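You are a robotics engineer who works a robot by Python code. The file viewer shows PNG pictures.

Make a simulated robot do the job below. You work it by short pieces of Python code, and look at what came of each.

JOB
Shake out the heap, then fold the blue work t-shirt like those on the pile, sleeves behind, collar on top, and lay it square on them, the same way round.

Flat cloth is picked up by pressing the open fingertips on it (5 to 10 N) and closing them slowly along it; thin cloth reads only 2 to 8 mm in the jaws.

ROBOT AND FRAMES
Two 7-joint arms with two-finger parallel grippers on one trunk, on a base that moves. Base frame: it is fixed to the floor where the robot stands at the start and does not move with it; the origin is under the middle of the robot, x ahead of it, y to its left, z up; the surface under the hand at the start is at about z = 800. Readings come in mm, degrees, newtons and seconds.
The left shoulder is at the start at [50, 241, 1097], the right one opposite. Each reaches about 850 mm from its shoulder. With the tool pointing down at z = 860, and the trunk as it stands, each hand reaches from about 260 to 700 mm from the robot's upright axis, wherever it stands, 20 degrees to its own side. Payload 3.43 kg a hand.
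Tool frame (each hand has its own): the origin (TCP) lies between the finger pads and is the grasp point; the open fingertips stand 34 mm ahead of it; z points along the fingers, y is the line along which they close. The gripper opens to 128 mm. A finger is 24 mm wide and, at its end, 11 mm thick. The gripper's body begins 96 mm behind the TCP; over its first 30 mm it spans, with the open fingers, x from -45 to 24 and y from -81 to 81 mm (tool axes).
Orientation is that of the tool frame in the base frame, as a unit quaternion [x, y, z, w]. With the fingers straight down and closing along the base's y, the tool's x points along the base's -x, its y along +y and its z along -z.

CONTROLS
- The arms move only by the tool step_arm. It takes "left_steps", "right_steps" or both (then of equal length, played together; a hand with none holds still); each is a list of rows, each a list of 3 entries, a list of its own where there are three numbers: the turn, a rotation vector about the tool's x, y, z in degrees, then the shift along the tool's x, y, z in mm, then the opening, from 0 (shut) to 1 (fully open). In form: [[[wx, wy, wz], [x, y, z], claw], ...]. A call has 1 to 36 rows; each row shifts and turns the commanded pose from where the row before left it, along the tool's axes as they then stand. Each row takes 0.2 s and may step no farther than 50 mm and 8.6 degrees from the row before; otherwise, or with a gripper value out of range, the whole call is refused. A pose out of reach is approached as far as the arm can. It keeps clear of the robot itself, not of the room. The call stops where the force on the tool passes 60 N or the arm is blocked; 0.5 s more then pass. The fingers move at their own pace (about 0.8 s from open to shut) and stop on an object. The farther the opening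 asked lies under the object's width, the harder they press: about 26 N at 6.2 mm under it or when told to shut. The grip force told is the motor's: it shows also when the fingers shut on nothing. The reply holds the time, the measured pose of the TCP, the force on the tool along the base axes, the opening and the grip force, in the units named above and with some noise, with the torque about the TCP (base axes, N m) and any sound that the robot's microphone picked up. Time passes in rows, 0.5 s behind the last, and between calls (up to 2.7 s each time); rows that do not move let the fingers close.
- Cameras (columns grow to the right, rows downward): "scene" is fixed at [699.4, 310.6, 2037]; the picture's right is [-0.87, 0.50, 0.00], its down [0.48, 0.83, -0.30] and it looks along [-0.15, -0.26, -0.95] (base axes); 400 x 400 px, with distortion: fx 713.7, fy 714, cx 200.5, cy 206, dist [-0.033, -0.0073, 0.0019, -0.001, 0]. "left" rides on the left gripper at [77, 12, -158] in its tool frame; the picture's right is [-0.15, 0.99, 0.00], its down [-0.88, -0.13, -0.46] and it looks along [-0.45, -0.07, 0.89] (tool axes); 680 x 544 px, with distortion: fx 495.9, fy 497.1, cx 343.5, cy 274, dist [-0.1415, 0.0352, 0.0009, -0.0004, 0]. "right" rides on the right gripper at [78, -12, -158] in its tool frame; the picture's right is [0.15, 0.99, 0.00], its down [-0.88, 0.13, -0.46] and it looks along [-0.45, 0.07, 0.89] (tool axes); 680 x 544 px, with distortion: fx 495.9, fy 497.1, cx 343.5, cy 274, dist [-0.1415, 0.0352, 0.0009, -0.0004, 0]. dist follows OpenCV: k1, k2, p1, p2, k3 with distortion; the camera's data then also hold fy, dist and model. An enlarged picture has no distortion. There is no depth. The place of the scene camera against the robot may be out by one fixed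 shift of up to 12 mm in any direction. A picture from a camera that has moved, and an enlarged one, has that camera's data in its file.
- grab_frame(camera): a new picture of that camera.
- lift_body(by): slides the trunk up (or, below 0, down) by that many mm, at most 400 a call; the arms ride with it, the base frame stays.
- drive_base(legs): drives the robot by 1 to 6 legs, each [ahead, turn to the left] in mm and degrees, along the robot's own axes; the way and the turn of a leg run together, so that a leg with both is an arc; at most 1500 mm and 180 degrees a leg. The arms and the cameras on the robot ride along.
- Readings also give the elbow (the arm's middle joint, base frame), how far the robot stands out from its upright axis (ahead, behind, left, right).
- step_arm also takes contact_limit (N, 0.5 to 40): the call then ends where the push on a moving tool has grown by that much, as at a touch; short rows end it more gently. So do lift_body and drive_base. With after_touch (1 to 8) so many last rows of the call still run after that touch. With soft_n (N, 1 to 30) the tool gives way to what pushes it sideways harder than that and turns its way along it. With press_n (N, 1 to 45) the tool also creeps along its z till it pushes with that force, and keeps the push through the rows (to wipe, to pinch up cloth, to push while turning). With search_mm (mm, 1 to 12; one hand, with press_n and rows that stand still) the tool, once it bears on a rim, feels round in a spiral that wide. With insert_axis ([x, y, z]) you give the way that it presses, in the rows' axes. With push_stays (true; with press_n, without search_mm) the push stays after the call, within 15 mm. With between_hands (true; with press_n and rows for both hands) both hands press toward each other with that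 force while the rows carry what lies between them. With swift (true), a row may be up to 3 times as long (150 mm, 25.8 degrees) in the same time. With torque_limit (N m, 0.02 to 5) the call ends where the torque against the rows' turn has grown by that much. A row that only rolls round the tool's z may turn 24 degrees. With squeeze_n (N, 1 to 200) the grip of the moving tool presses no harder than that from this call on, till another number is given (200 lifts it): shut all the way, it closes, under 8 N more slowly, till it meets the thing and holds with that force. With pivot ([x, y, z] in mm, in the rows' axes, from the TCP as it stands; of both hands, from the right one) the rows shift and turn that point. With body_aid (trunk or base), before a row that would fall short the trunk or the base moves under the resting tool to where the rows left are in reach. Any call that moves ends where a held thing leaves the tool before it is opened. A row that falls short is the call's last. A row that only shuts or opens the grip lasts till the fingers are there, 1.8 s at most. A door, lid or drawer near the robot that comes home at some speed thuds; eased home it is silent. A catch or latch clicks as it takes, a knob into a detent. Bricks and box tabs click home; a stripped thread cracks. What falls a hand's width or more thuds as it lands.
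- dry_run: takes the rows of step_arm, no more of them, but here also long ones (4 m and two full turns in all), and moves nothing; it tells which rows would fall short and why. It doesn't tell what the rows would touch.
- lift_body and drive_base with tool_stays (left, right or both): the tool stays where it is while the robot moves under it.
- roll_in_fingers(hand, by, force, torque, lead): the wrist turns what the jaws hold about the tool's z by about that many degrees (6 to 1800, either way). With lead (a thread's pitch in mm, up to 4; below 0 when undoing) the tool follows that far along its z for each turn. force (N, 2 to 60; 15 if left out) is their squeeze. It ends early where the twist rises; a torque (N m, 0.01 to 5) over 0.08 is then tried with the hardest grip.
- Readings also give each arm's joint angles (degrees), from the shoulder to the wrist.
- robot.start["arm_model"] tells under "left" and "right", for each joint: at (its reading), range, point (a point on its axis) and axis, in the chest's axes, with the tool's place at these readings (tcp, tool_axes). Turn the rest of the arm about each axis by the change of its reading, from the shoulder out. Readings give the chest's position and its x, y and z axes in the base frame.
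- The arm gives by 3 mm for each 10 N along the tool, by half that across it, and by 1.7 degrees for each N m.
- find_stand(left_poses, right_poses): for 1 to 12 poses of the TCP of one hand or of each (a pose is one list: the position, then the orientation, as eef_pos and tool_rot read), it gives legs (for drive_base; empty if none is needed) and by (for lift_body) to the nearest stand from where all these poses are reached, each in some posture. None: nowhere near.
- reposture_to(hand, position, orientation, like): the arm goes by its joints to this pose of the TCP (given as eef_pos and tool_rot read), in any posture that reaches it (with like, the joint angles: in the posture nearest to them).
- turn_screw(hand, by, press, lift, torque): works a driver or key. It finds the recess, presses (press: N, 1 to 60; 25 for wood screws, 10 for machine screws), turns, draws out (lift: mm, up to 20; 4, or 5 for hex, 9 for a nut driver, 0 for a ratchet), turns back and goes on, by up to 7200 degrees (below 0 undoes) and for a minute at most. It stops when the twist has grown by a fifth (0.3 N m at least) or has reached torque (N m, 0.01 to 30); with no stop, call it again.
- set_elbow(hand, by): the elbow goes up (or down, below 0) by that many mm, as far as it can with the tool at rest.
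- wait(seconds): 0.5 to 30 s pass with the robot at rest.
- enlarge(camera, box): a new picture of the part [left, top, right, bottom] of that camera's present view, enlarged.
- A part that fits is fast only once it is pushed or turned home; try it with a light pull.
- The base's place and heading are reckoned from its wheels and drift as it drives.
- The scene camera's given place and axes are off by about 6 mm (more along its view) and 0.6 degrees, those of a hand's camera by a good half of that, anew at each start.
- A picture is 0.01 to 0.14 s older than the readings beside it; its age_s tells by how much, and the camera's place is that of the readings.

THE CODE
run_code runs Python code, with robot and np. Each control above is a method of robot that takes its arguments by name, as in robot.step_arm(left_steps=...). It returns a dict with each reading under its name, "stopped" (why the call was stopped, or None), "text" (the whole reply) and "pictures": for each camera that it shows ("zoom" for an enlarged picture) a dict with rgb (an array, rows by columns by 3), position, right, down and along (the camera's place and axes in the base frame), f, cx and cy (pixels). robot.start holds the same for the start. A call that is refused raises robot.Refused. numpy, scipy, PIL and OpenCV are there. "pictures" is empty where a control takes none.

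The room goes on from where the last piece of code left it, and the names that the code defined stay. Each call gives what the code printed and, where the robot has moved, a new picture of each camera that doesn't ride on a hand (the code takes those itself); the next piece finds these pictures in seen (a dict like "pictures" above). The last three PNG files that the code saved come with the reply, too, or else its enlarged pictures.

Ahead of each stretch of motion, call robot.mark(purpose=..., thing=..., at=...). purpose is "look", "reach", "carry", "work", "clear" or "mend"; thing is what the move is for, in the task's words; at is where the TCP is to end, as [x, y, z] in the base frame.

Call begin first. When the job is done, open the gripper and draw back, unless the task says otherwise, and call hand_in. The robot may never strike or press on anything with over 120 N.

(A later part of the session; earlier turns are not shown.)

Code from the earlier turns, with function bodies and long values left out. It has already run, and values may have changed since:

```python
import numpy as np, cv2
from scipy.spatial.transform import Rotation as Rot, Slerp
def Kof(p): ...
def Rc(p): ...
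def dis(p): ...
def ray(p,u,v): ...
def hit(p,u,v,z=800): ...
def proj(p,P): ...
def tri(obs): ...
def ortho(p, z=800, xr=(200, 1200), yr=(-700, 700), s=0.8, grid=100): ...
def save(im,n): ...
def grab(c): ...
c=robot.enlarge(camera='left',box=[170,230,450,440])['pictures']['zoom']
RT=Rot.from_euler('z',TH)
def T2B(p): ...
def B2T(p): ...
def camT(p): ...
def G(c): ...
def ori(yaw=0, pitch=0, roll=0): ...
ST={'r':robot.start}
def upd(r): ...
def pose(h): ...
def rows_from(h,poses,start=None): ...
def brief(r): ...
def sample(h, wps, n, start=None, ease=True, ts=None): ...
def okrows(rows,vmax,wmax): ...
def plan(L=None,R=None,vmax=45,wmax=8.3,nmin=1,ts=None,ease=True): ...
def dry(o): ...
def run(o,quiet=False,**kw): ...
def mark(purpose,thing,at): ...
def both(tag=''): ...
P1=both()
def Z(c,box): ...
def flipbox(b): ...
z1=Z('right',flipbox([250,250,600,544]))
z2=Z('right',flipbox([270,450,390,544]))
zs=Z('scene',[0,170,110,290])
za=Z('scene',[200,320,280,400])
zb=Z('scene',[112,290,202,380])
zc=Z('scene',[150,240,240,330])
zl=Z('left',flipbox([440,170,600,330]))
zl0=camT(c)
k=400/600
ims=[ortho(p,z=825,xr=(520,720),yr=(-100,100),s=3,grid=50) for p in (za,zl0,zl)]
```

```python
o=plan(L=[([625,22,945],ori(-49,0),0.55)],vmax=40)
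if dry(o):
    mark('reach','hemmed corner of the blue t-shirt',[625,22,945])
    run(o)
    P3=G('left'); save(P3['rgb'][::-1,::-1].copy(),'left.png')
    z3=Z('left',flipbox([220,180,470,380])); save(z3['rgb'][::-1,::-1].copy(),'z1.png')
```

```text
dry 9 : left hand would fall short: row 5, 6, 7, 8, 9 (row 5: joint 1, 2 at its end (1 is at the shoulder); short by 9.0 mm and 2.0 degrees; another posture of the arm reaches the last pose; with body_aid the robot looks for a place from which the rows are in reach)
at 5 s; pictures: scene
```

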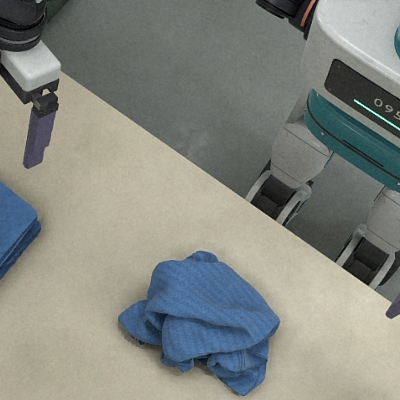

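```python
from scipy.optimize import least_squares
AM=robot.start['arm_model']
def _rot(a,t):
    K=np.array([[0,-a[2],a[1]],[a[2],0,-a[0]],[-a[1],a[0],0]]); return np.eye(3)+np.sin(t)*K+(1-np.cos(t))*K@K
def fk(h,q,allp=False):
    m=AM[h]; R=np.eye(3); t=np.zeros(3); pts=[]; axs=[]
    for i in range(7):
        a=np.array(m['axis'][i]); a=a/np.linalg.norm(a); p=np.array(m['point'][i])
        pts.append(R@p+t); axs.append(R@a)
        Ri=_rot(a,np.radians(q[i]-m['at'][i])); t=R@(p-Ri@p)+t; R=R@Ri
    P=R@np.array(m['tcp'])+t; RR=R@np.array(m['tool_axes']).T
    return (P,RR,np.array(pts),np.array(axs)) if allp else (P,RR)
def chest():
    r=ST['r']; c=B2T(r['chest position']); A=np.array([B2T(a) for a in r['chest axes']]).T
    return c,A
def ik(h,p,R,q0,ch=None,wreg=0.02,qref=None):
    c,A=ch if ch is not None else chest()
    pt=A.T@(np.array(p,float)-c); Rt=A.T@R.as_matrix(); rg=np.array(AM[h]['range'])
    qref=np.array(q0 if qref is None else qref,float)
    def f(q):
        P,RR=fk(h,q); return np.r_[P-pt,Rot.from_matrix(RR@Rt.T).as_rotvec()*300,(q-qref)*wreg]
    def J(q):
        P,RR,pts,axs=fk(h,q,True); return np.vstack([np.cross(axs,P-pts).T*np.pi/180,axs.T*300*np.pi/180,np.eye(7)*wreg])
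    s_=least_squares(f,np.clip(q0,rg[:,0]+2.1,rg[:,1]-2.1),jac=J,bounds=(rg[:,0]+2,rg[:,1]-2),max_nfev=60)
    e=np.linalg.norm(s_.fun[:6]); pts=fk(h,s_.x,True)[2]
    return s_.x,e,A@pts[3]+c
def J(h): return np.array(ST['r'][h+'_joint angles'])
for h in ['left','right']:
    c_,A_=chest(); P,RR,pts,_=fk(h,J(h),True); print(A_@P+c_,pose(h)[0],np.linalg.norm(np.diff(pts,axis=0),axis=1).round())
    print('zero',fk(h,np.zeros(7),True)[2].round(),fk(h,np.zeros(7))[0].round())
rng=np.random.default_rng(0)
def sols(h,p,R,n=40,ch=None):
    rg=np.array(AM[h]['range']); out=[]
    for i in range(n):
        q,e,el=ik(h,p,R,rng.uniform(rg[:,0],rg[:,1]),ch=ch,wreg=0.002)
        if e<1: out.append((q,el,np.min(np.minimum(q-rg[:,0],rg[:,1]-q))))
    out.sort(key=lambda x:-x[2]); return out
for q,el,m in sols('left',[625,22,945],ori(-49,0))[:20]: print(q.round(),el.round(),round(m))
```

```text
[ 476.07294334  197.93458679 1086.691671  ] [ 475.94268766  197.77203559 1087.1       ] [ 64.  93. 218.  98. 204.  55.]
zero [[  50.  177.    0.]
 [  50.  241.    0.]
 [  50.  241.  -93.]
 [  70.  241. -310.]
 [  50.  241. -406.]
 [  50.  241. -610.]
 [  50.  241. -665.]] [  50.  241. -846.]
[ 589.06810405 -430.8114699  1199.66966605] [ 589.18572062 -430.45491822 1199.7       ] [ 64.  93. 218.  98. 204.  55.]
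zero [[  50. -177.    0.]
 [  50. -241.    0.]
 [  50. -241.  -93.]
 [  70. -241. -310.]
 [  50. -241. -406.]
 [  50. -241. -610.]
 [  50. -241. -665.]] [  50. -241. -846.]
[101.  15. -92.  73. 100. -94.  10.] [ 452.  267. 1157.] 21
[  96.   15.  -83.   73.   93. -100.   10.] [ 456.  266. 1130.] 15
[  91.   14.  -76.   73.   87. -104.   10.] [ 459.  262. 1109.] 11
[  85.   12.  -66.   73.   78. -110.    9.] [ 460.  252. 1081.] 5
[  93.   14.  -78.   73.  -91.  103. -170.] [ 458.  264. 1116.] 2
[  98.   15.  -87.   73.  -84.   97. -170.] [ 455.  267. 1143.] 2
[ 131.   -1. -145.   73.  -28.   66.  169.] [ 398.  188. 1288.] 2
[  83.   11.  -62.   73.   74. -113.    9.] [ 460.  247. 1069.] 2
[  98.   15.  -87.   73.  -84.   97. -170.] [ 455.  267. 1143.] 2
[ 131.   -1. -145.   73.  -28.   66.  169.] [ 398.  188. 1288.] 2
[  83.   11.  -62.   73.   74. -113.    9.] [ 460.  247. 1069.] 2
[  98.   15.  -87.   73.  -84.   97. -170.] [ 455.  267. 1143.] 2
[  89.   13.  -72.   73.  -96.  107. -170.] [ 459.  259. 1098.] 2
[  83.   11.  -62.   73.   74. -113.    9.] [ 460.  247. 1069.] 2
[  83.   11.  -62.   73.   74. -113.    9.] [ 460.  247. 1069.] 2
at 5 s; pictures: none, as the robot has not moved
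```

```python
tp=np.array([622,28,985]); tR=ori(-49,0)
q,e,el=ik('left',tp,tR,[112,20,-100,75,105,-92,10]); print(q.round(),e,el)
c_,A_=chest()
for a in np.linspace(0,1,11):
    P,RR,pts,_=fk('left',J('left')*(1-a)+q*a,True); print((A_@P+c_).round(),(A_@RR[:,2]).round(2),(A_@pts[3]+c_).round())
```

```text
[110.  15. -98.  72. 109. -93.   7.] 0.0014210553417081748 [ 441.12552723  267.04190126 1197.40751449]
[ 476.  198. 1087.] [ 0. -0. -1.] [ 263.  410. 1307.]
[ 489.  286. 1106.] [ 0.11 -0.13 -0.99] [ 206.  457. 1275.]
[ 489.  354. 1094.] [ 0.19 -0.28 -0.94] [ 169.  493. 1221.]
[ 494.  387. 1058.] [ 0.23 -0.44 -0.87] [ 159.  513. 1157.]
[ 513.  378. 1012.] [ 0.21 -0.59 -0.78] [ 180.  518. 1094.]
[543. 330. 975.] [ 0.13 -0.7  -0.71] [ 226.  506. 1048.]
[573. 256. 956.] [ 0.01 -0.74 -0.68] [ 288.  479. 1027.]
[593. 173. 952.] [-0.12 -0.69 -0.72] [ 352.  439. 1037.]
[601.  99. 957.] [-0.19 -0.54 -0.82] [ 405.  388. 1074.]
[607.  49. 965.] [-0.16 -0.3  -0.94] [ 437.  330. 1131.]
[622.  28. 985.] [ 0. -0. -1.] [ 441.  267. 1197.]
at 5 s; pictures: none, as the robot has not moved
```

```python
def repost(h,p,R,q):
    return brief(robot.reposture_to(hand=h,position=[float(x) for x in T2B(p)],orientation=[float(x) for x in (RT*R).as_quat()],like=[float(x) for x in q]))
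mark('reach','hemmed corner of the blue t-shirt',tp)
repost('left',tp,tR,q)
P3=G('left'); save(P3['rgb'][::-1,::-1].copy(),'left.png')
z3=Z('left',flipbox([220,200,470,400])); save(z3['rgb'][::-1,::-1].copy(),'z1.png')
```

```text
t=10.3 stopped=None
left: p=[621.8  28.1 984.6] z=[-0.  0. -1.] y=[ 0.75  0.66 -0.  ] F=[-1.3 -0.7  1.5] w=128.0 gf=0.0 J=[107, 15, -94, 72, 106, -96, 8] elb=[ 444.  268. 1186.]
right: p=[ 589.5 -429.9 1199.7] z=[ 0.36 -0.1  -0.93] y=[ 0.26  0.97 -0.  ] F=[-0.3 -1.9 -0.1] w=128.0 gf=0.0 J=[144, 52, -110, 78, 103, -103, 37] elb=[ 271. -509. 1260.]
base [ 96.5 -32.4] hd -0.6 chest z 1096.8 travel [-268.0, 133.0] out [590.0, 280.0, 370.0, 540.0]
at 10 s; pictures: scene, left.png, z1.png
```

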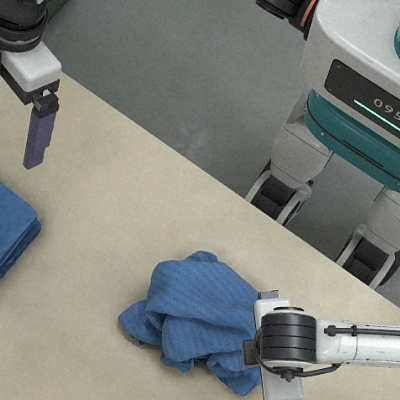

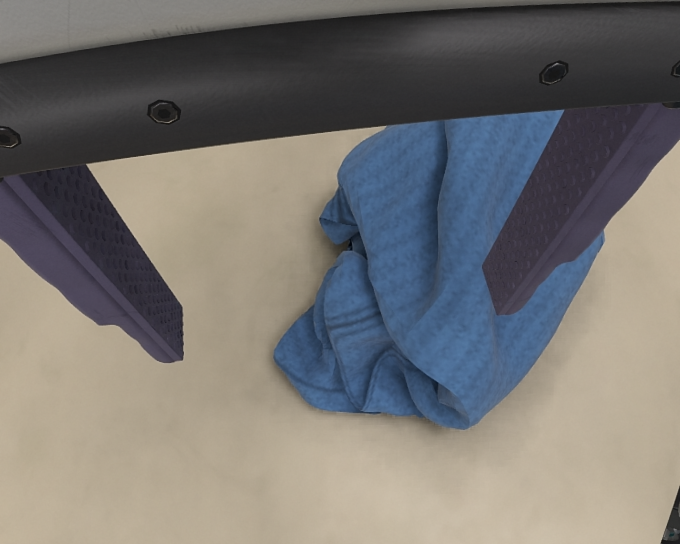

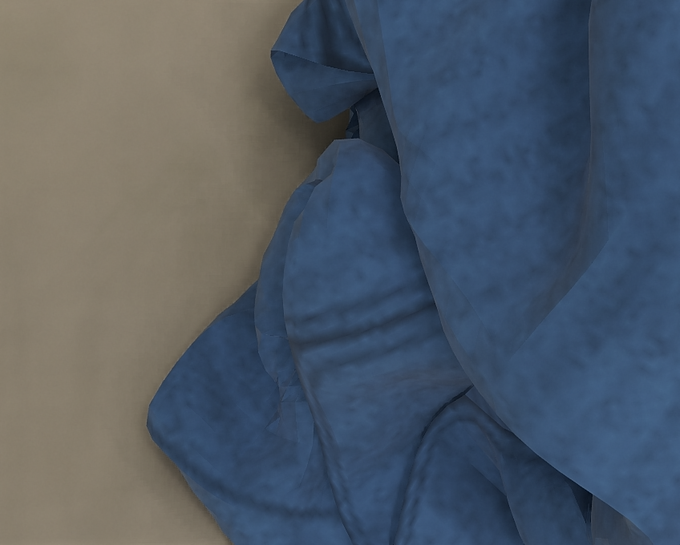

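```python
z4=Z('left',flipbox([260,270,460,430])); save(z4['rgb'][::-1,::-1].copy(),'z1.png')
def fl(u,v): return 679-u,543-v
print(tri([(P3,*fl(360,412)),(zl0,567,152),(za,503*k,300*k)]))
print(tri([(P3,*fl(329,328)),(zl0,562,303),(za,305*k,380*k)]))
ims=[ortho(p,z=815,xr=(540,720),yr=(-90,90),s=4,grid=20) for p in (z4,)]
save(np.hstack(ims),'o.png')
```

```text
(array([604.39183671,  32.42897217, 804.21376399]), [np.float64(4.886549046068744), np.float64(1.9742143504263132), np.float64(3.408291682411618)])
(array([648.17563115,   4.13798588, 840.10700757]), [np.float64(5.5687461208553355), np.float64(1.2088406739057571), np.float64(5.163657340515461)])
at 10 s; pictures: z1.png, o.png
```

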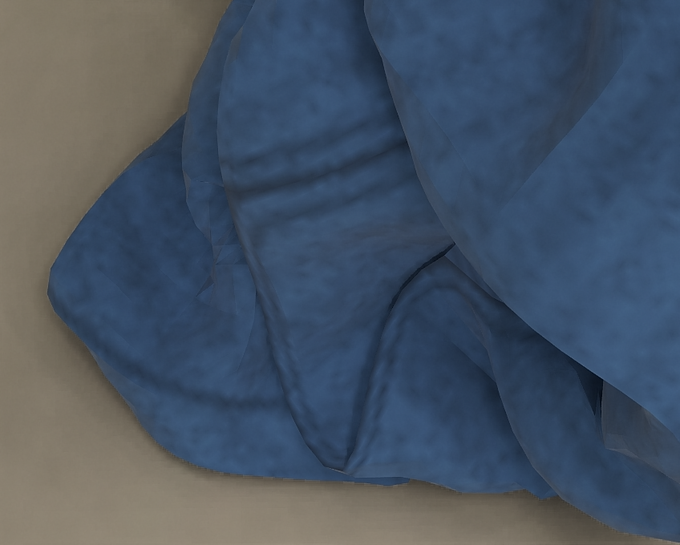

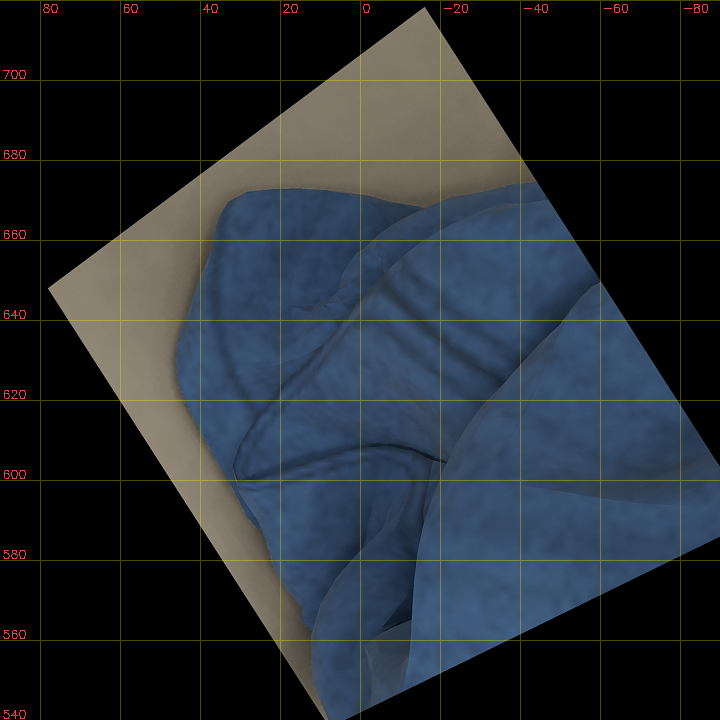

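```python
gp=np.array([628,8,844])
mark('reach','hemmed corner of the blue t-shirt',gp)
o=plan(L=[([627,14,900],tR,0.42),(gp,tR,0.40)],vmax=30); dry(o)
r=run(o)
o={'left_steps':[[[0,0,0],[0,0,0],0.2],[[0,0,0],[0,0,0],0.0],[[0,0,0],[0,0,0],0.0]]}
r=run(o)
P3=G('left'); save(P3['rgb'][::-1,::-1].copy(),'left.png')
```

```text
dry 6 : every row is in reach
t=12.0 stopped=None
left: p=[628.2   7.8 845.4] z=[-0.   -0.01 -1.  ] y=[ 0.75  0.66 -0.  ] F=[-0.8 -0.4  4.6] w=50.2 gf=0.2 J=[95, 13, -100, 72, 98, -82, 10] elb=[ 459.  255. 1118.]
right: p=[ 589.1 -429.9 1199.9] z=[ 0.36 -0.1  -0.93] y=[ 0.26  0.97 -0.  ] F=[ 0.1 -1.6  0. ] w=128.0 gf=0.0 J=[144, 52, -110, 78, 103, -103, 37] elb=[ 271. -509. 1260.]
base [ 96.5 -32.4] hd -0.6 chest z 1096.5 travel [-268.0, 133.0] out [590.0, 280.0, 360.0, 540.0]
left joints allow a turn about the tool's z of: [180.0, -160.0]
t=13.9 stopped=None
left: p=[628.5   7.9 845.1] z=[ 0.   -0.01 -1.  ] y=[ 0.76  0.66 -0.  ] F=[-1.4 -0.2  3.5] w=4.2 gf=26.0 J=[95, 13, -100, 73, 97, -82, 10] elb=[ 459.  255. 1118.]
right: p=[ 589.2 -430.  1199.9] z=[ 0.36 -0.1  -0.93] y=[ 0.26  0.97 -0.  ] F=[ 0.  -1.4 -0.1] w=128.0 gf=0.0 J=[144, 52, -110, 78, 103, -103, 37] elb=[ 271. -509. 1260.]
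base [ 96.5 -32.4] hd -0.6 chest z 1096.5 travel [-268.0, 133.0] out [590.0, 280.0, 360.0, 540.0]
left_mean force: [-0.93, -0.65, 3.51]
right_mean force: [0.62, -1.4, -0.02]
left joints allow a turn about the tool's z of: [180.0, -160.0]
at 14 s; pictures: scene, left.png
```

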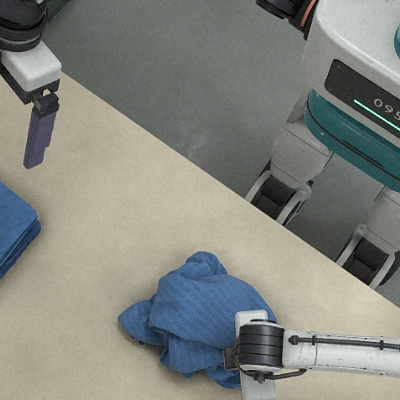

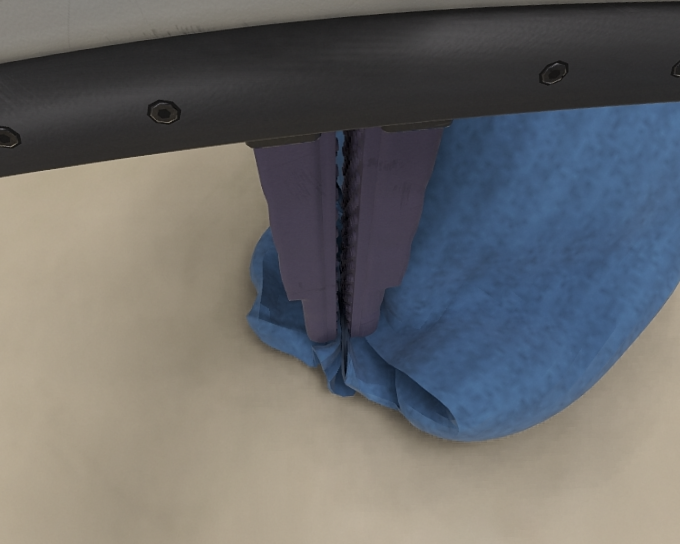

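```python
L=[([630,0,1050],ori(-49,8),0),([630,-10,1350],ori(-45,45),0),([620,-10,1640],ori(-40,85),0)]
R=[([570,-470,1230],ori(15,35),1),([540,-500,1300],ori(50,55),1),([520,-500,1380],ori(70,70),1)]
o=plan(L=L,R=R,ts=[0.28,0.63,1],vmax=45); dry(o)
def simq(h,o,ch=None,show=4):
    q=J(h); p,R=pose(h)
    rows=o[h+'_steps']
    for i,(w,d,g) in enumerate(rows):
        p=p+R.apply(d); R=R*Rot.from_rotvec(w,degrees=True)
        q,e,el=ik(h,p,R,q,ch=ch)
        if i%show==show-1 or i==len(rows)-1: print(h,i,p.round(),q.round(),round(e,1),el.round())
simq('left',o); simq('right',o)
```

```text
dry 25 : left hand would fall short: row 22, 23, 24, 25 (row 22: the arm is stretched; short by 23.0 mm and 3.0 degrees; the last pose is in reach with the trunk moved by 100.0 mm; with body_aid the robot looks for a place from which the rows are in reach)
right hand would fall short: row 20, 21, 22, 23, 24, 25 (row 20: joint 6 at its end (1 is at the shoulder); short by 5.0 mm and 2.0 degrees; the last pose is in reach with the trunk moved by 100.0 mm; with body_aid the robot looks for a place from which the rows are in reach)
left 3 [629.   5. 930.] [102.  15. -96.  75. 101. -87.  11.] 0.0 [ 452.  265. 1158.]
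left 7 [ 630.   -0. 1054.] [112.  14. -89.  69. 107. -95.   9.] 0.0 [ 436.  262. 1212.]
left 11 [ 630.   -7. 1217.] [124.  18. -80.  66. 108. -92.  10.] 0.0 [ 402.  283. 1266.]
left 15 [ 630.  -10. 1382.] [134.  15. -73.  50. 107. -87.   6.] 0.0 [ 366.  266. 1314.]
left 19 [ 626.  -10. 1519.] [144.   6. -70.  27. 106. -80.  -2.] 0.0 [ 329.  219. 1352.]
left 23 [ 621.  -10. 1621.] [151.  -3. -67.   8. 105. -70.  -9.] 15.7 [ 296.  175. 1370.]
left 24 [ 620.  -10. 1640.] [151.  -3. -66.   8. 104. -67.  -9.] 20.3 [ 294.  174. 1371.]
right 3 [ 581. -449. 1210.] [ 146.   59. -107.   81.  103. -100.   23.] 0.0 [ 248. -532. 1238.]
right 7 [ 570. -471. 1231.] [ 147.   66. -103.   79.  107.  -98.    1.] 0.0 [ 227. -551. 1214.]
right 11 [ 553. -492. 1266.] [146.  69. -98.  66. 118. -99. -23.] 0.0 [ 220. -557. 1203.]
right 15 [ 537. -500. 1308.] [ 143.   63.  -93.   45.  130. -108.  -44.] 0.0 [ 242. -543. 1222.]
right 19 [ 527. -500. 1345.] [ 152.   53. -126.   27.  162. -113.  -58.] 6.8 [ 250. -514. 1265.]
right 23 [ 521. -500. 1374.] [ 149.   56. -114.   28.  162. -113.  -56.] 29.1 [ 251. -521. 1255.]
right 24 [ 520. -500. 1380.] [ 148.   56. -112.   28.  162. -113.  -55.] 33.3 [ 252. -522. 1253.]
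at 17 s; pictures: scene
```

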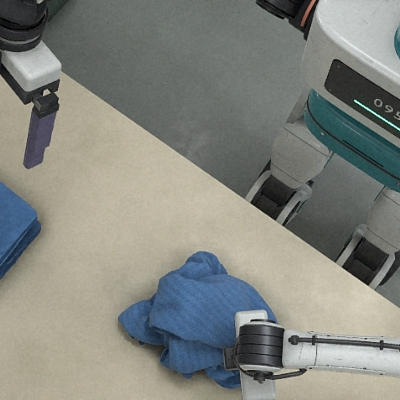

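```python
mark('work','shake out the heap: lift the blue t-shirt',[620,0,1680])
upd(robot.lift_body(by=125))
L=[([630,0,1130],ori(-49,10),0),([628,0,1400],ori(-42,50),0),([620,0,1680],ori(-35,90),0)]
R=[([570,-450,1340],ori(10,35),1),([535,-470,1370],ori(40,55),1),([510,-470,1420],ori(62,72),1)]
o=plan(L=L,R=R,ts=[0.24,0.62,1],vmax=45)
if dry(o): run(o)
else: simq('left',o); simq('right',o)
P4=both()
```

```text
dry 20 : every row is in reach
t=23.6 stopped=None
left: p=[ 622.6   -1.9 1681.3] z=[ 0.82 -0.57 -0.  ] y=[0.57 0.82 0.  ] F=[-0.7 -1.2  0.6] w=4.0 gf=25.4 J=[138, 21, -69, 63, 86, -57, 25] elb=[ 344.  301. 1448.]
right: p=[ 509.4 -470.8 1421. ] z=[ 0.45  0.84 -0.31] y=[-0.88  0.47 -0.01] F=[ 2.6 -0.7 -0.1] w=128.0 gf=0.0 J=[137, 77, -91, 62, 148, -98, -46] elb=[ 208. -572. 1288.]
base [ 96.5 -32.4] hd -0.6 chest z 1222.3 travel [-393.0, 8.0] out [560.0, 280.0, 410.0, 690.0]
left joints allow a turn about the tool's z of: [190.0, -150.0]
right joints allow a turn about the tool's z of: [220.0, -130.0]
at 24 s; pictures: scene, left.png, right.png
```

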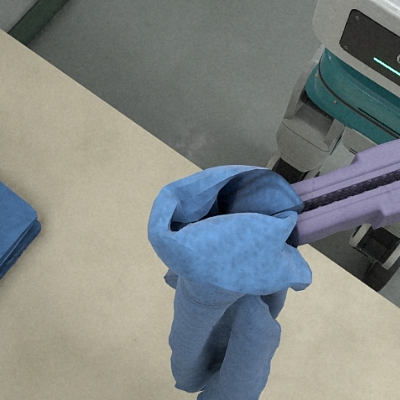

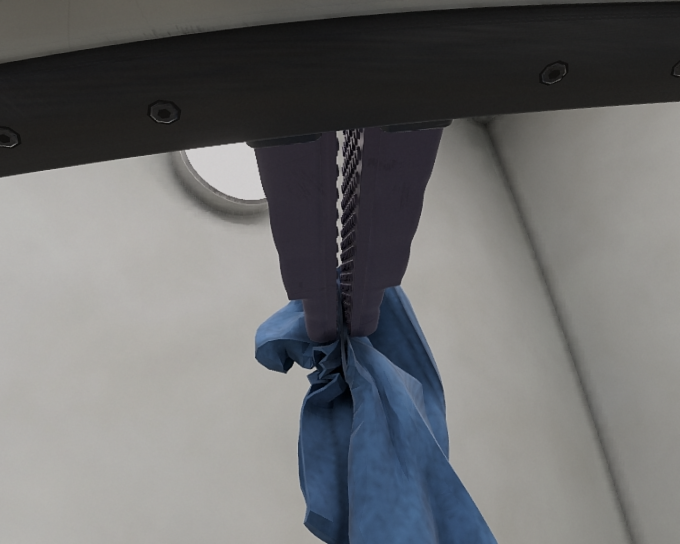

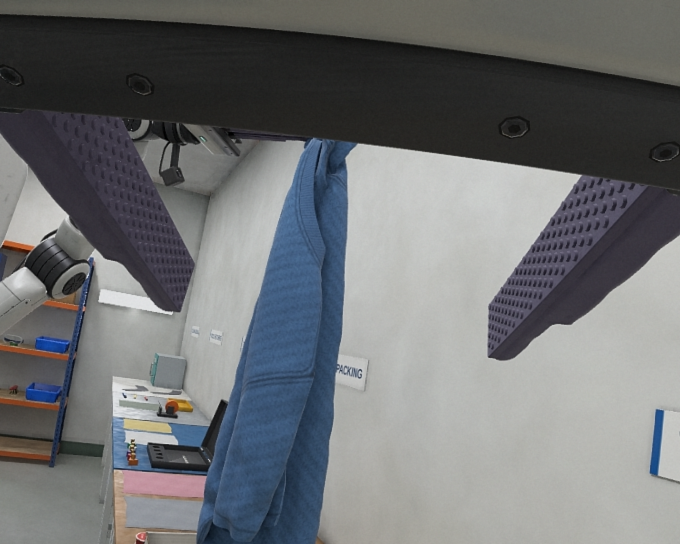

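```python
za=Z('right',flipbox([170,130,440,346])); save(za['rgb'][::-1,::-1].copy(),'z1.png')
zb=Z('right',flipbox([140,320,420,544])); save(zb['rgb'][::-1,::-1].copy(),'z2.png')
zs=Z('scene',[130,160,370,400]); save(cv2.resize(zs['rgb'],(800,800),interpolation=cv2.INTER_CUBIC),'z3.png')
```

```text
at 26 s; pictures: z1.png, z2.png, z3.png
```

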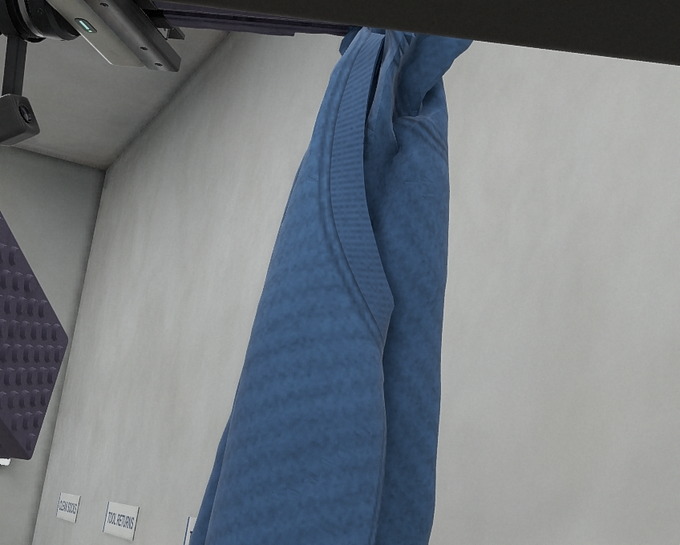

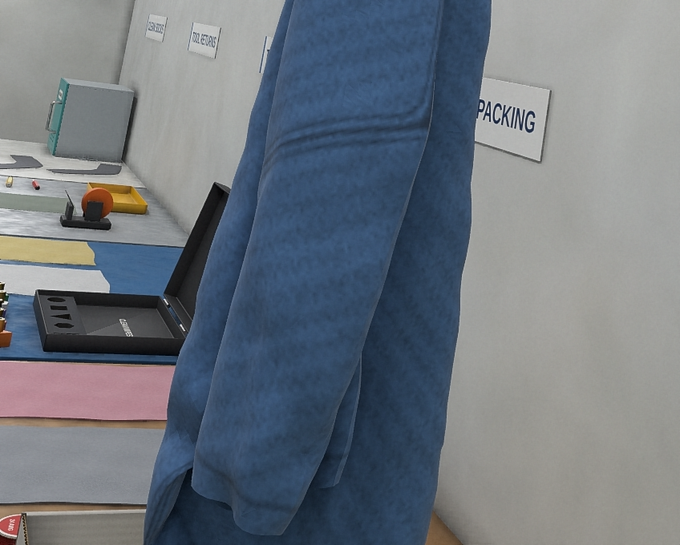

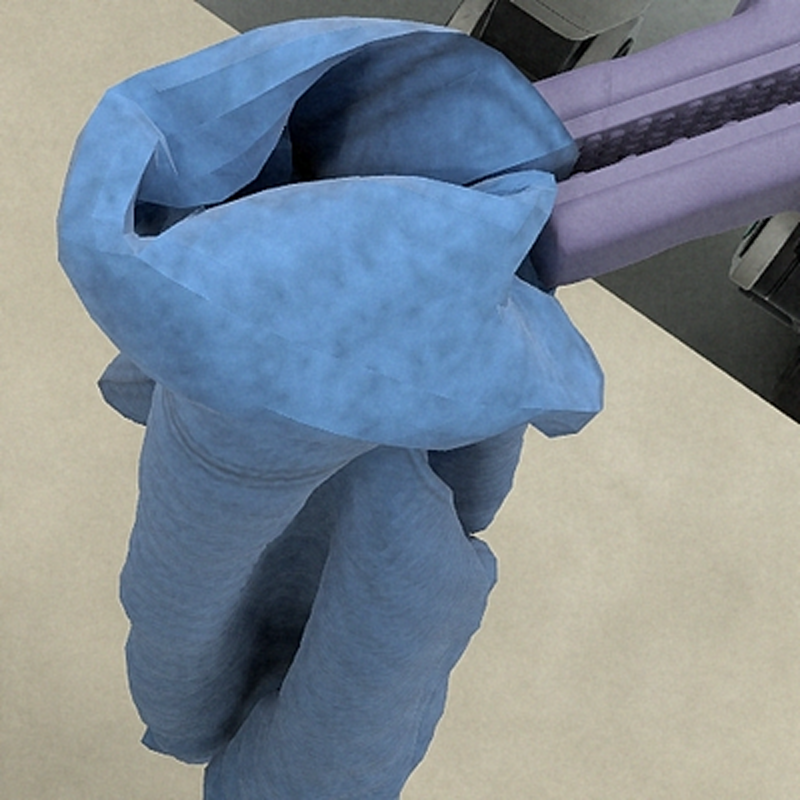

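```python
def planehit(p,u,v,P,n):
    d=ray(p,u,v);o_=np.array(p['position']); return o_+d*np.dot(np.array(P)-o_,n)/np.dot(d,n)
n_=np.array([0.34,0.94,0]); pr=P4['right']; print(pr['position'])
for name,(uu,vv) in dict(top=(322,142),collar=(326,251),junction=(313,372),arm_l=(245,385),cuff=(250,540),bodyR=(335,375)).items():
    print(name,[planehit(pr,*fl(uu,vv),[645,-18+dv,0],n_).round() for dv in (0,-50,-100)])
for px in [(100,385),(145,742),(530,430),(480,535),(300,790)]:
    print(px,[hit(zs,px[0]/2,px[1]/2,z).round() for z in (1500,1330,1100,900)])
for yaw,pit in [(90,90),(80,80),(70,80),(90,70),(100,60)]:
    for pp in ([640,-250,1340],[660,-90,1330]):
        q,e,el=ik('right',pp,ori(yaw,pit),J('right')); print(yaw,pit,pp,q.round(),round(e,1),el.round())
```

```text
[ 437.6181252 -630.9545043 1396.8      ]
top [array([ 659.,  -23., 1670.]), array([ 643.,  -67., 1650.]), array([ 627., -112., 1630.])]
collar [array([ 686.,  -33., 1520.]), array([ 668.,  -76., 1511.]), array([ 650., -120., 1502.])]
junction [array([ 693.,  -35., 1361.]), array([ 674.,  -79., 1364.]), array([ 656., -122., 1366.])]
arm_l [array([ 614.,   -7., 1332.]), array([ 601.,  -52., 1337.]), array([ 589.,  -98., 1341.])]
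cuff [array([ 648.,  -19., 1139.]), array([ 633.,  -64., 1158.]), array([ 618., -108., 1176.])]
bodyR [array([ 720.,  -45., 1361.]), array([ 699.,  -88., 1364.]), array([ 679., -130., 1366.])]
(100, 385) [array([ 694.,  -83., 1500.]), array([ 671., -112., 1330.]), array([ 640., -151., 1100.]), array([ 614., -186.,  900.])]
(145, 742) [array([ 751.,  -26., 1500.]), array([ 747.,  -37., 1330.]), array([ 741.,  -52., 1100.]), array([735., -65., 900.])]
(530, 430) [array([ 643.,    2., 1500.]), array([ 605.,    0., 1330.]), array([ 552.,   -2., 1100.]), array([507.,  -5., 900.])]
(480, 535) [array([ 670.,    7., 1500.]), array([ 639.,    6., 1330.]), array([ 599.,    5., 1100.]), array([563.,   5., 900.])]
(300, 790) [array([ 739.,    7., 1500.]), array([ 731.,    7., 1330.]), array([ 719.,    6., 1100.]), array([710.,   5., 900.])]
90 90 [640, -250, 1340] [ 89.  49. -62.  60. 162. -84. -67.] 0.0 [ 362. -500. 1227.]
90 90 [660, -90, 1330] [ 91.  38. -70.  69. 162. -62. -68.] 0.0 [ 404. -450. 1232.]
80 80 [640, -250, 1340] [104.  57. -82.  71. 162. -72. -63.] 0.0 [ 324. -526. 1270.]
80 80 [660, -90, 1330] [105.  43. -86.  79. 160. -50. -59.] 0.0 [ 377. -475. 1285.]
70 80 [640, -250, 1340] [112.  64. -92.  83. 162. -57. -59.] 0.0 [ 288. -545. 1280.]
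70 80 [660, -90, 1330] [109.  48. -90.  90. 152. -36. -48.] 0.0 [ 356. -493. 1295.]
90 70 [640, -250, 1340] [111.  46. -88.  52. 160. -92. -67.] 0.0 [ 362. -483. 1306.]
90 70 [660, -90, 1330] [109.  33. -87.  61. 158. -72. -61.] 0.0 [ 403. -430. 1310.]
100 60 [640, -250, 1340] [ 116.   29.  -98.   26.  161. -113.  -77.] 0.1 [ 401. -409. 1342.]
100 60 [660, -90, 1330] [112.  19. -88.  36. 154. -94. -67.] 0.0 [ 426. -359. 1334.]
at 26 s; pictures: none, as the robot has not moved
```

```python
tp=[645,-265,1375]
o=plan(R=[(tp,ori(80,82),0.8)],vmax=38)
if dry(o):
    mark('reach','free shoulder of the blue t-shirt',tp); run(o)
    P5=G('right'); save(P5['rgb'][::-1,::-1].copy(),'right.png')
```

```text
dry 8 : every row is in reach
t=28.4 stopped=None
left: p=[ 622.6   -1.8 1680.7] z=[ 0.82 -0.57 -0.01] y=[0.57 0.82 0.  ] F=[-1.5 -1.9  0.9] w=4.0 gf=26.1 J=[138, 21, -69, 63, 86, -57, 25] elb=[ 344.  301. 1448.]
right: p=[ 645.4 -264.2 1374.8] z=[ 0.17  0.98 -0.14] y=[-0.98  0.18  0.01] F=[ 1.  -0.7  0.5] w=102.0 gf=0.0 J=[97, 53, -64, 64, 152, -79, -56] elb=[ 345. -512. 1257.]
base [ 96.5 -32.4] hd -0.6 chest z 1221.8 travel [-393.0, 8.0] out [610.0, 280.0, 410.0, 540.0]
right joints allow a turn about the tool's z of: [230.0, -130.0]
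at 28 s; pictures: scene, right.png
```

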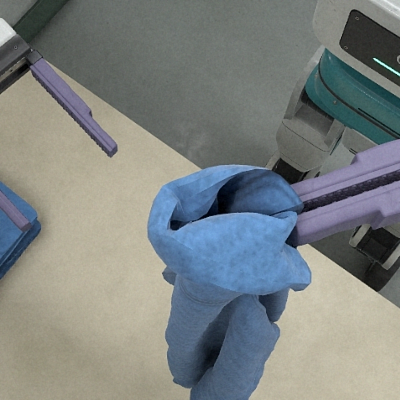

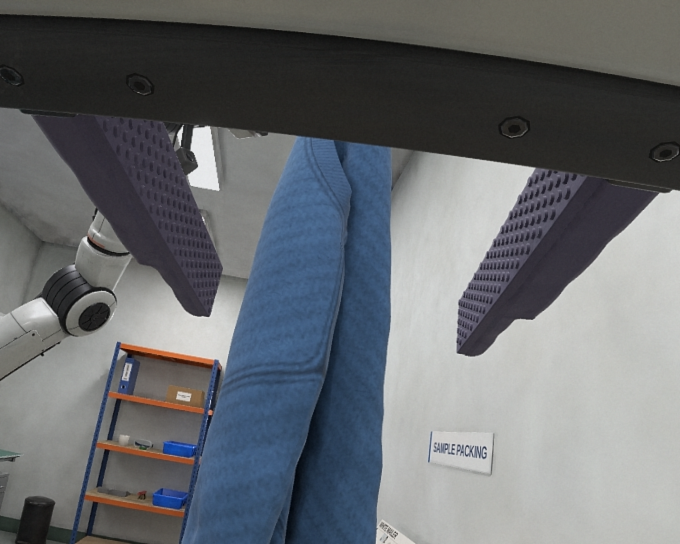

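```python
zc=Z('right',flipbox([190,150,490,390+20])); save(zc['rgb'][::-1,::-1].copy(),'z1.png')
print('junc',tri([(P5,*fl(326,372)),(zb,*fl(430,122))]))
print('collar',tri([(P5,*fl(351,192)),(za,*fl(393,302))]))
print('collar base',tri([(P5,*fl(345,217)),(za,*fl(381,340))]))
print('arm left',tri([(P5,*fl(222,388)),(zb,*fl(268,158))]))
def zoomfl(p,box,f=3):
    im=p['rgb'][::-1,::-1][box[1]:box[3],box[0]:box[2]]; return cv2.resize(im,None,fx=f,fy=f,interpolation=cv2.INTER_CUBIC)
save(zoomfl(P5,[180,300,420,540],4),'z2.png')
```

```text
junc (array([ 666.61229105, -101.88035121, 1362.39061622]), [np.float64(0.8353222647298463), np.float64(0.8353222647299383)])
collar (array([ 670.14100354,  -66.10170287, 1515.2471689 ]), [np.float64(0.18002760745787297), np.float64(0.1800276074580824)])
collar base (array([ 669.33849716,  -58.86497735, 1495.59439023]), [np.float64(0.7106686404377427), np.float64(0.7106686404374017)])
arm left (array([ 596.81740995,  -74.05045305, 1338.20890343]), [np.float64(4.498543837261244), np.float64(4.498543837261194)])
at 29 s; pictures: z1.png, z2.png
```

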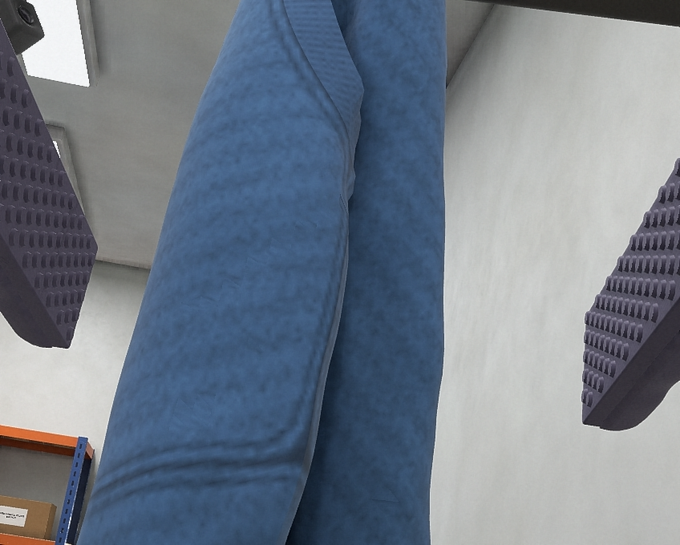

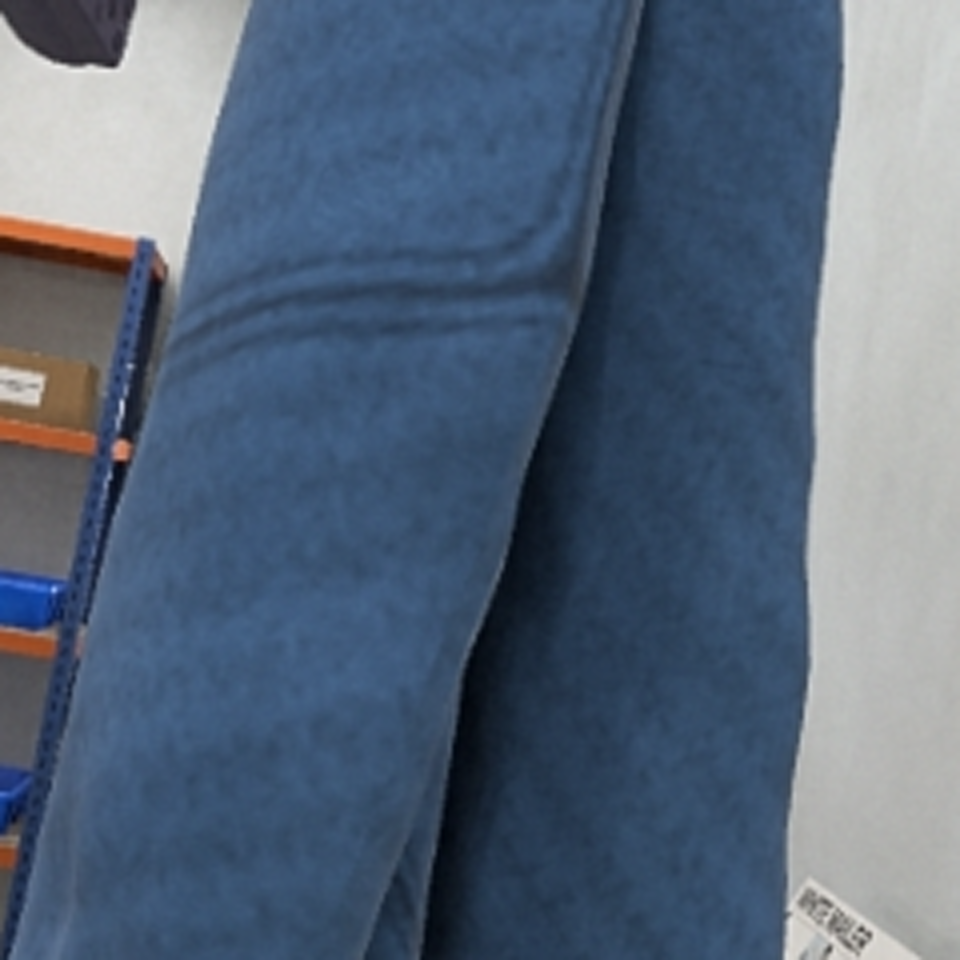

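```python
tp=[560,-240,1362]
o=plan(L=[([575,12,1665],ori(-85,92),0)],R=[(tp,ori(98,84),0.7)],vmax=30,wmax=6.5)
simq('left',o); simq('right',o)
if dry(o):
    mark('reach','free shoulder of the blue t-shirt',tp); run(o)
    P6=G('right'); save(P6['rgb'][::-1,::-1].copy(),'right.png')
```

```text
left 3 [ 605.    3. 1675.] [130.  24. -57.  60. 104. -58.   4.] 0.0 [ 371.  317. 1415.]
left 7 [ 583.   10. 1667.] [123.  19. -42.  45. 122. -71. -21.] 0.0 [ 395.  294. 1398.]
left 9 [ 575.   12. 1665.] [124.  15. -39.  36. 127. -78. -28.] 0.0 [ 396.  276. 1403.]
right 3 [ 613. -255. 1370.] [ 95.  54. -62.  67. 156. -82. -57.] 0.0 [ 341. -516. 1249.]
right 7 [ 574. -244. 1364.] [ 93.  55. -61.  72. 161. -86. -59.] 0.0 [ 337. -520. 1241.]
right 9 [ 560. -240. 1362.] [ 91.  55. -59.  73. 162. -87. -59.] 0.0 [ 337. -521. 1237.]
dry 10 : every row is in reach
t=31.3 stopped=None
left: p=[ 574.2   11.7 1665. ] z=[ 0.08 -1.    0.04] y=[1.   0.08 0.  ] F=[-0.5 -0.2  0.1] w=3.6 gf=26.5 J=[123, 16, -39, 36, 128, -77, -29] elb=[ 397.  278. 1401.]
right: p=[ 559.  -240.5 1361.9] z=[-0.14  0.98 -0.11] y=[-0.99 -0.14 -0.  ] F=[ 1.6 -1.4  0.5] w=90.0 gf=0.0 J=[80, 50, -38, 74, 150, -91, -51] elb=[ 357. -504. 1202.]
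base [ 96.5 -32.4] hd -0.6 chest z 1222.2 travel [-393.0, 8.0] out [550.0, 280.0, 380.0, 540.0]
left joints allow a turn about the tool's z of: [140.0, -210.0]
right joints allow a turn about the tool's z of: [230.0, -140.0]
at 31 s; pictures: scene, right.png
```

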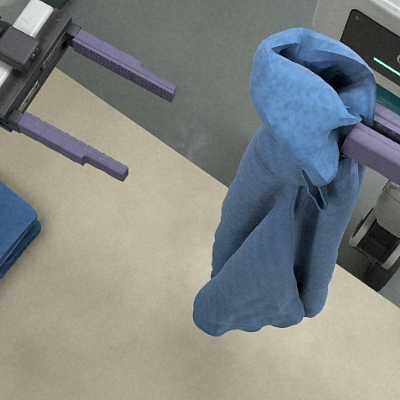

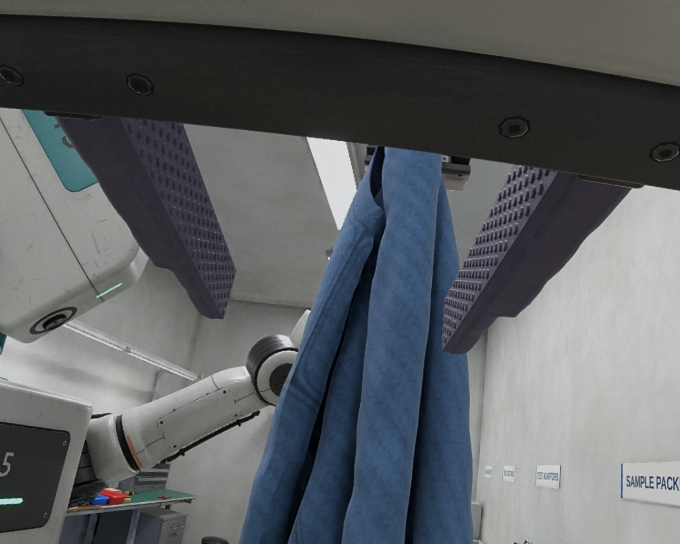

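```python
P7=G('right'); save(P7['rgb'][::-1,::-1].copy(),'right.png')
zc=Z('right',flipbox([200,260,480,484])); save(zc['rgb'][::-1,::-1].copy(),'z1.png')
zs=Z('scene',[170,20,380,230]); save(cv2.resize(zs['rgb'],(800,800),interpolation=cv2.INTER_CUBIC),'z3.png')
print(proj(zs,[[520,-87,1346]])*2, np.array([679,543])-proj(P7,[[520,-87,1346]]))
```

```text
[[371.12890667 576.79960056]] [[308.87033548 380.38619638]]
at 34 s; pictures: right.png, z1.png, z3.png
```

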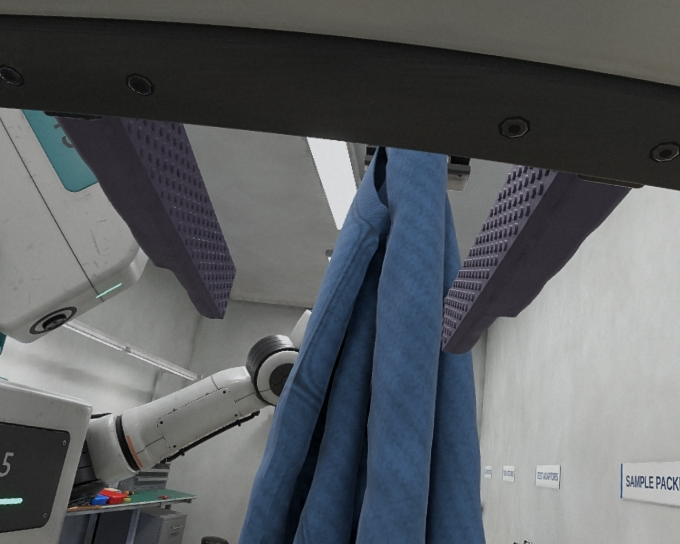

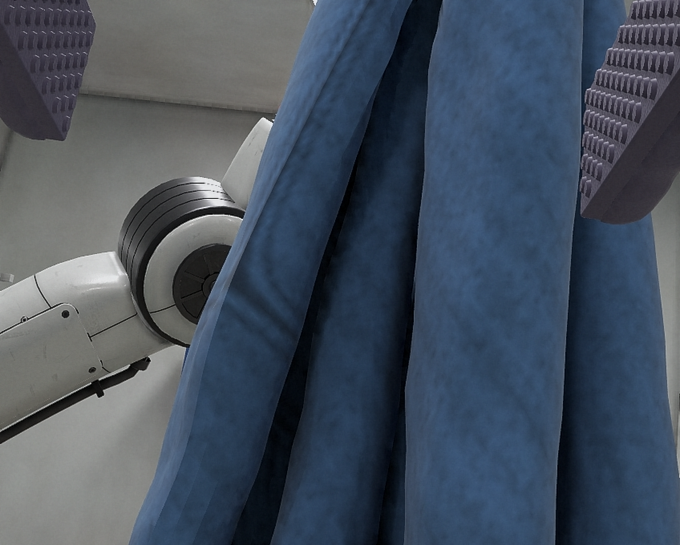

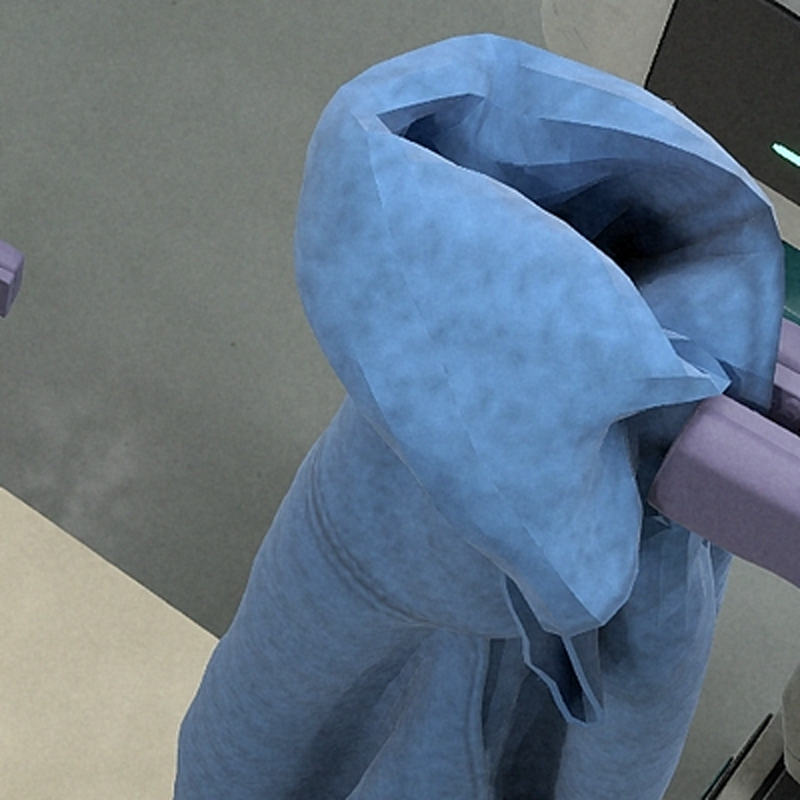

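```python
e0=planehit(zc,*fl(225,300),[520,-87,0],[0,1,0]); print(e0)
tp=[522,-172,1358]
o=plan(R=[(tp,ori(96,84),0.42)],vmax=25)
if dry(o):
    run(o)
    P8=G('right'); save(P8['rgb'][::-1,::-1].copy(),'right.png')
    zd=Z('right',flipbox([210,260,490,484])); save(zd['rgb'][::-1,::-1].copy(),'z1.png')
```

```text
[ 508.76999462  -87.         1340.25753888]
dry 4 : every row is in reach
t=35.3 stopped=None
left: p=[ 574.5   11.7 1665.1] z=[ 0.08 -1.    0.04] y=[1.   0.08 0.  ] F=[-1.3  0.  -0.2] w=3.6 gf=25.8 J=[124, 16, -39, 36, 128, -77, -29] elb=[ 396.  278. 1402.]
right: p=[ 522.8 -172.1 1358.1] z=[-0.11  0.99 -0.1 ] y=[-0.99 -0.11  0.  ] F=[ 1.4 -2.3  1.3] w=54.0 gf=0.1 J=[72, 48, -30, 93, 143, -77, -40] elb=[ 355. -500. 1172.]
base [ 96.5 -32.4] hd -0.6 chest z 1221.6 travel [-393.0, 8.0] out [530.0, 280.0, 380.0, 540.0]
right joints allow a turn about the tool's z of: [220.0, -150.0]
at 36 s; pictures: scene, right.png, z1.png
```

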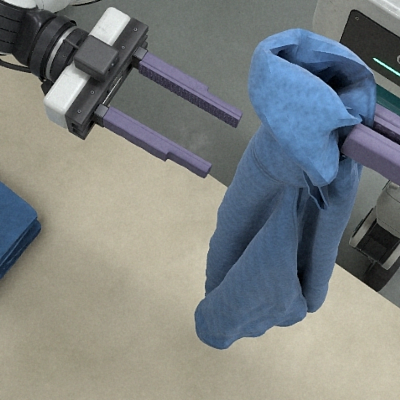

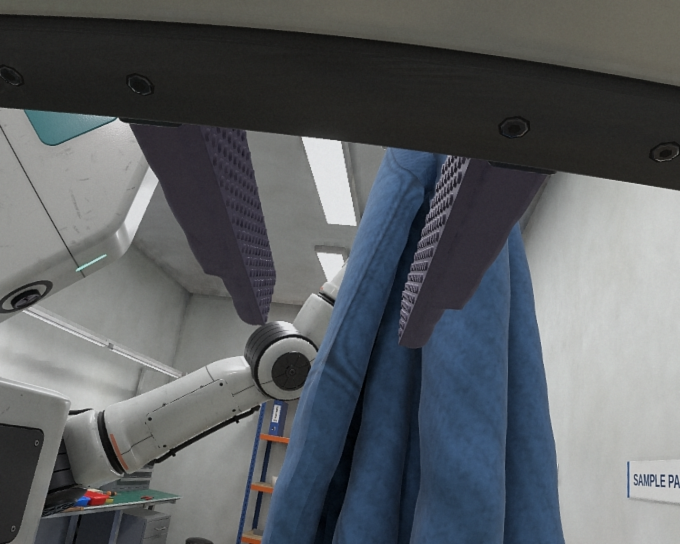

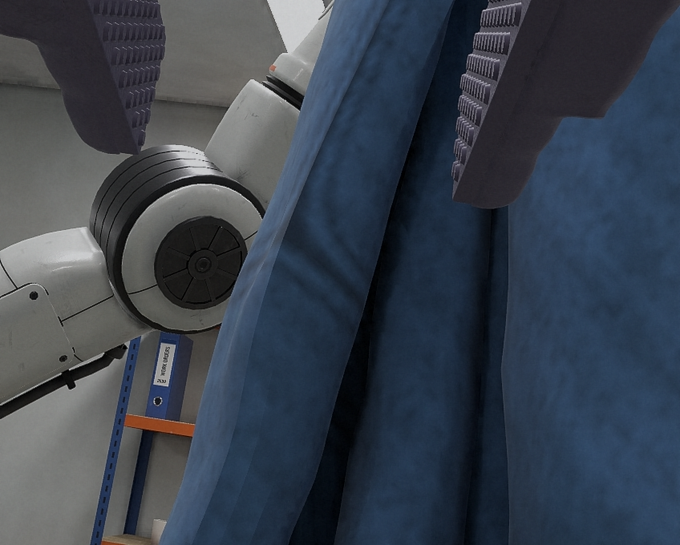

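```python
print(tri([(zd,*fl(277,262)),(zc,*fl(225,300))]))
print(tri([(P8,*fl(421,192)),(P7,*fl(378,232))]))
print(planehit(zd,*fl(277,262),[520,-85,0],[0,1,0]))
print('flap right silhouette',tri([(zd,*fl(362,312)),(zc,*fl(297,343))]))
P9=G('right'); print(np.abs(P9['rgb'].astype(int)-P8['rgb']).mean()); save(zoomfl(P9,[210,260,490,484],3),'z2.png')
```

```text
(array([ 507.19512886,  -80.00576788, 1340.50329461]), [np.float64(0.6465253610634856), np.float64(0.6465253610635459)])
(array([ 547.38723281,  -41.97621886, 1475.33946484]), [np.float64(2.017116235033954), np.float64(2.0171162350336522)])
[ 508.34514042  -85.         1339.09169835]
flap right silhouette (array([ 526.20165369,  -64.54243798, 1333.58488105]), [np.float64(0.05829820924066325), np.float64(0.058298209240942214)])
9.288137074682814
at 36 s; pictures: z2.png
```

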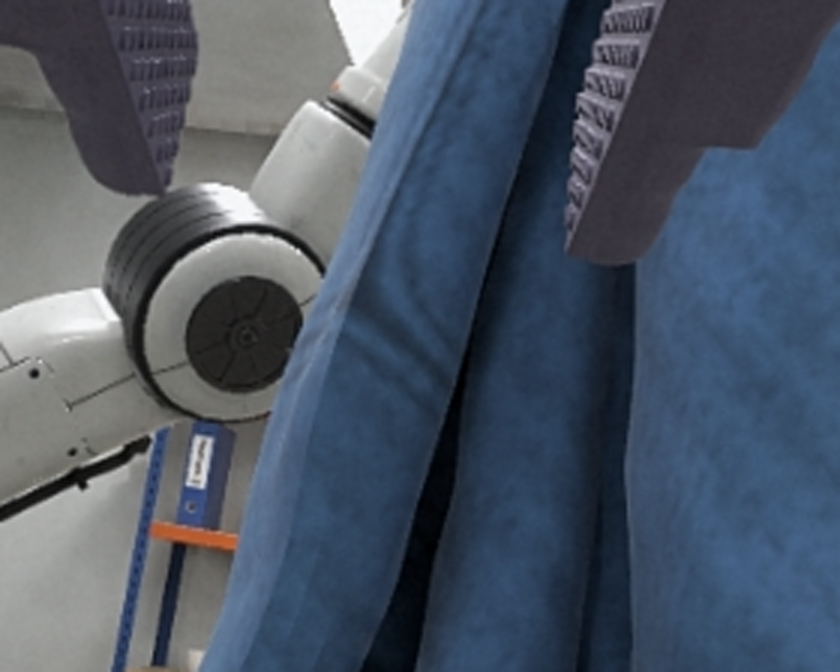

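```python
tp=[513,-74,1355]
o=plan(R=[([515,-120,1357],ori(93,85),0.42),(tp,ori(91,86),0.42)],vmax=25)
z3_=[[0,0,0],[0,0,0]]
o['right_steps']+= [z3_+[0.42],z3_+[0.0],z3_+[0.0]]
if dry(o):
    mark('reach','free shoulder of the blue t-shirt',tp); run(o)
    P8=both()
```

```text
dry 8 : every row is in reach
t=38.2 stopped=None
left: p=[ 574.5   12.  1665. ] z=[ 0.08 -1.    0.04] y=[1.   0.08 0.  ] F=[-1.5  0.3 -0.9] w=3.6 gf=26.5 J=[124, 16, -39, 36, 128, -77, -29] elb=[ 396.  277. 1402.]
right: p=[ 512.8  -73.8 1355.3] z=[-0.02  1.   -0.07] y=[-1.   -0.02  0.  ] F=[ 1.6 -0.7  0.1] w=2.8 gf=26.7 J=[73, 43, -37, 106, 132, -56, -31] elb=[ 375. -480. 1169.]
base [ 96.5 -32.4] hd -0.6 chest z 1221.2 travel [-393.0, 8.0] out [530.0, 280.0, 380.0, 520.0]
left_mean force: [-1.63, -0.03, -0.76]
right_mean force: [1.82, 0.0, 0.19]
right joints allow a turn about the tool's z of: [220.0, -150.0]
at 39 s; pictures: scene, left.png, right.png
```

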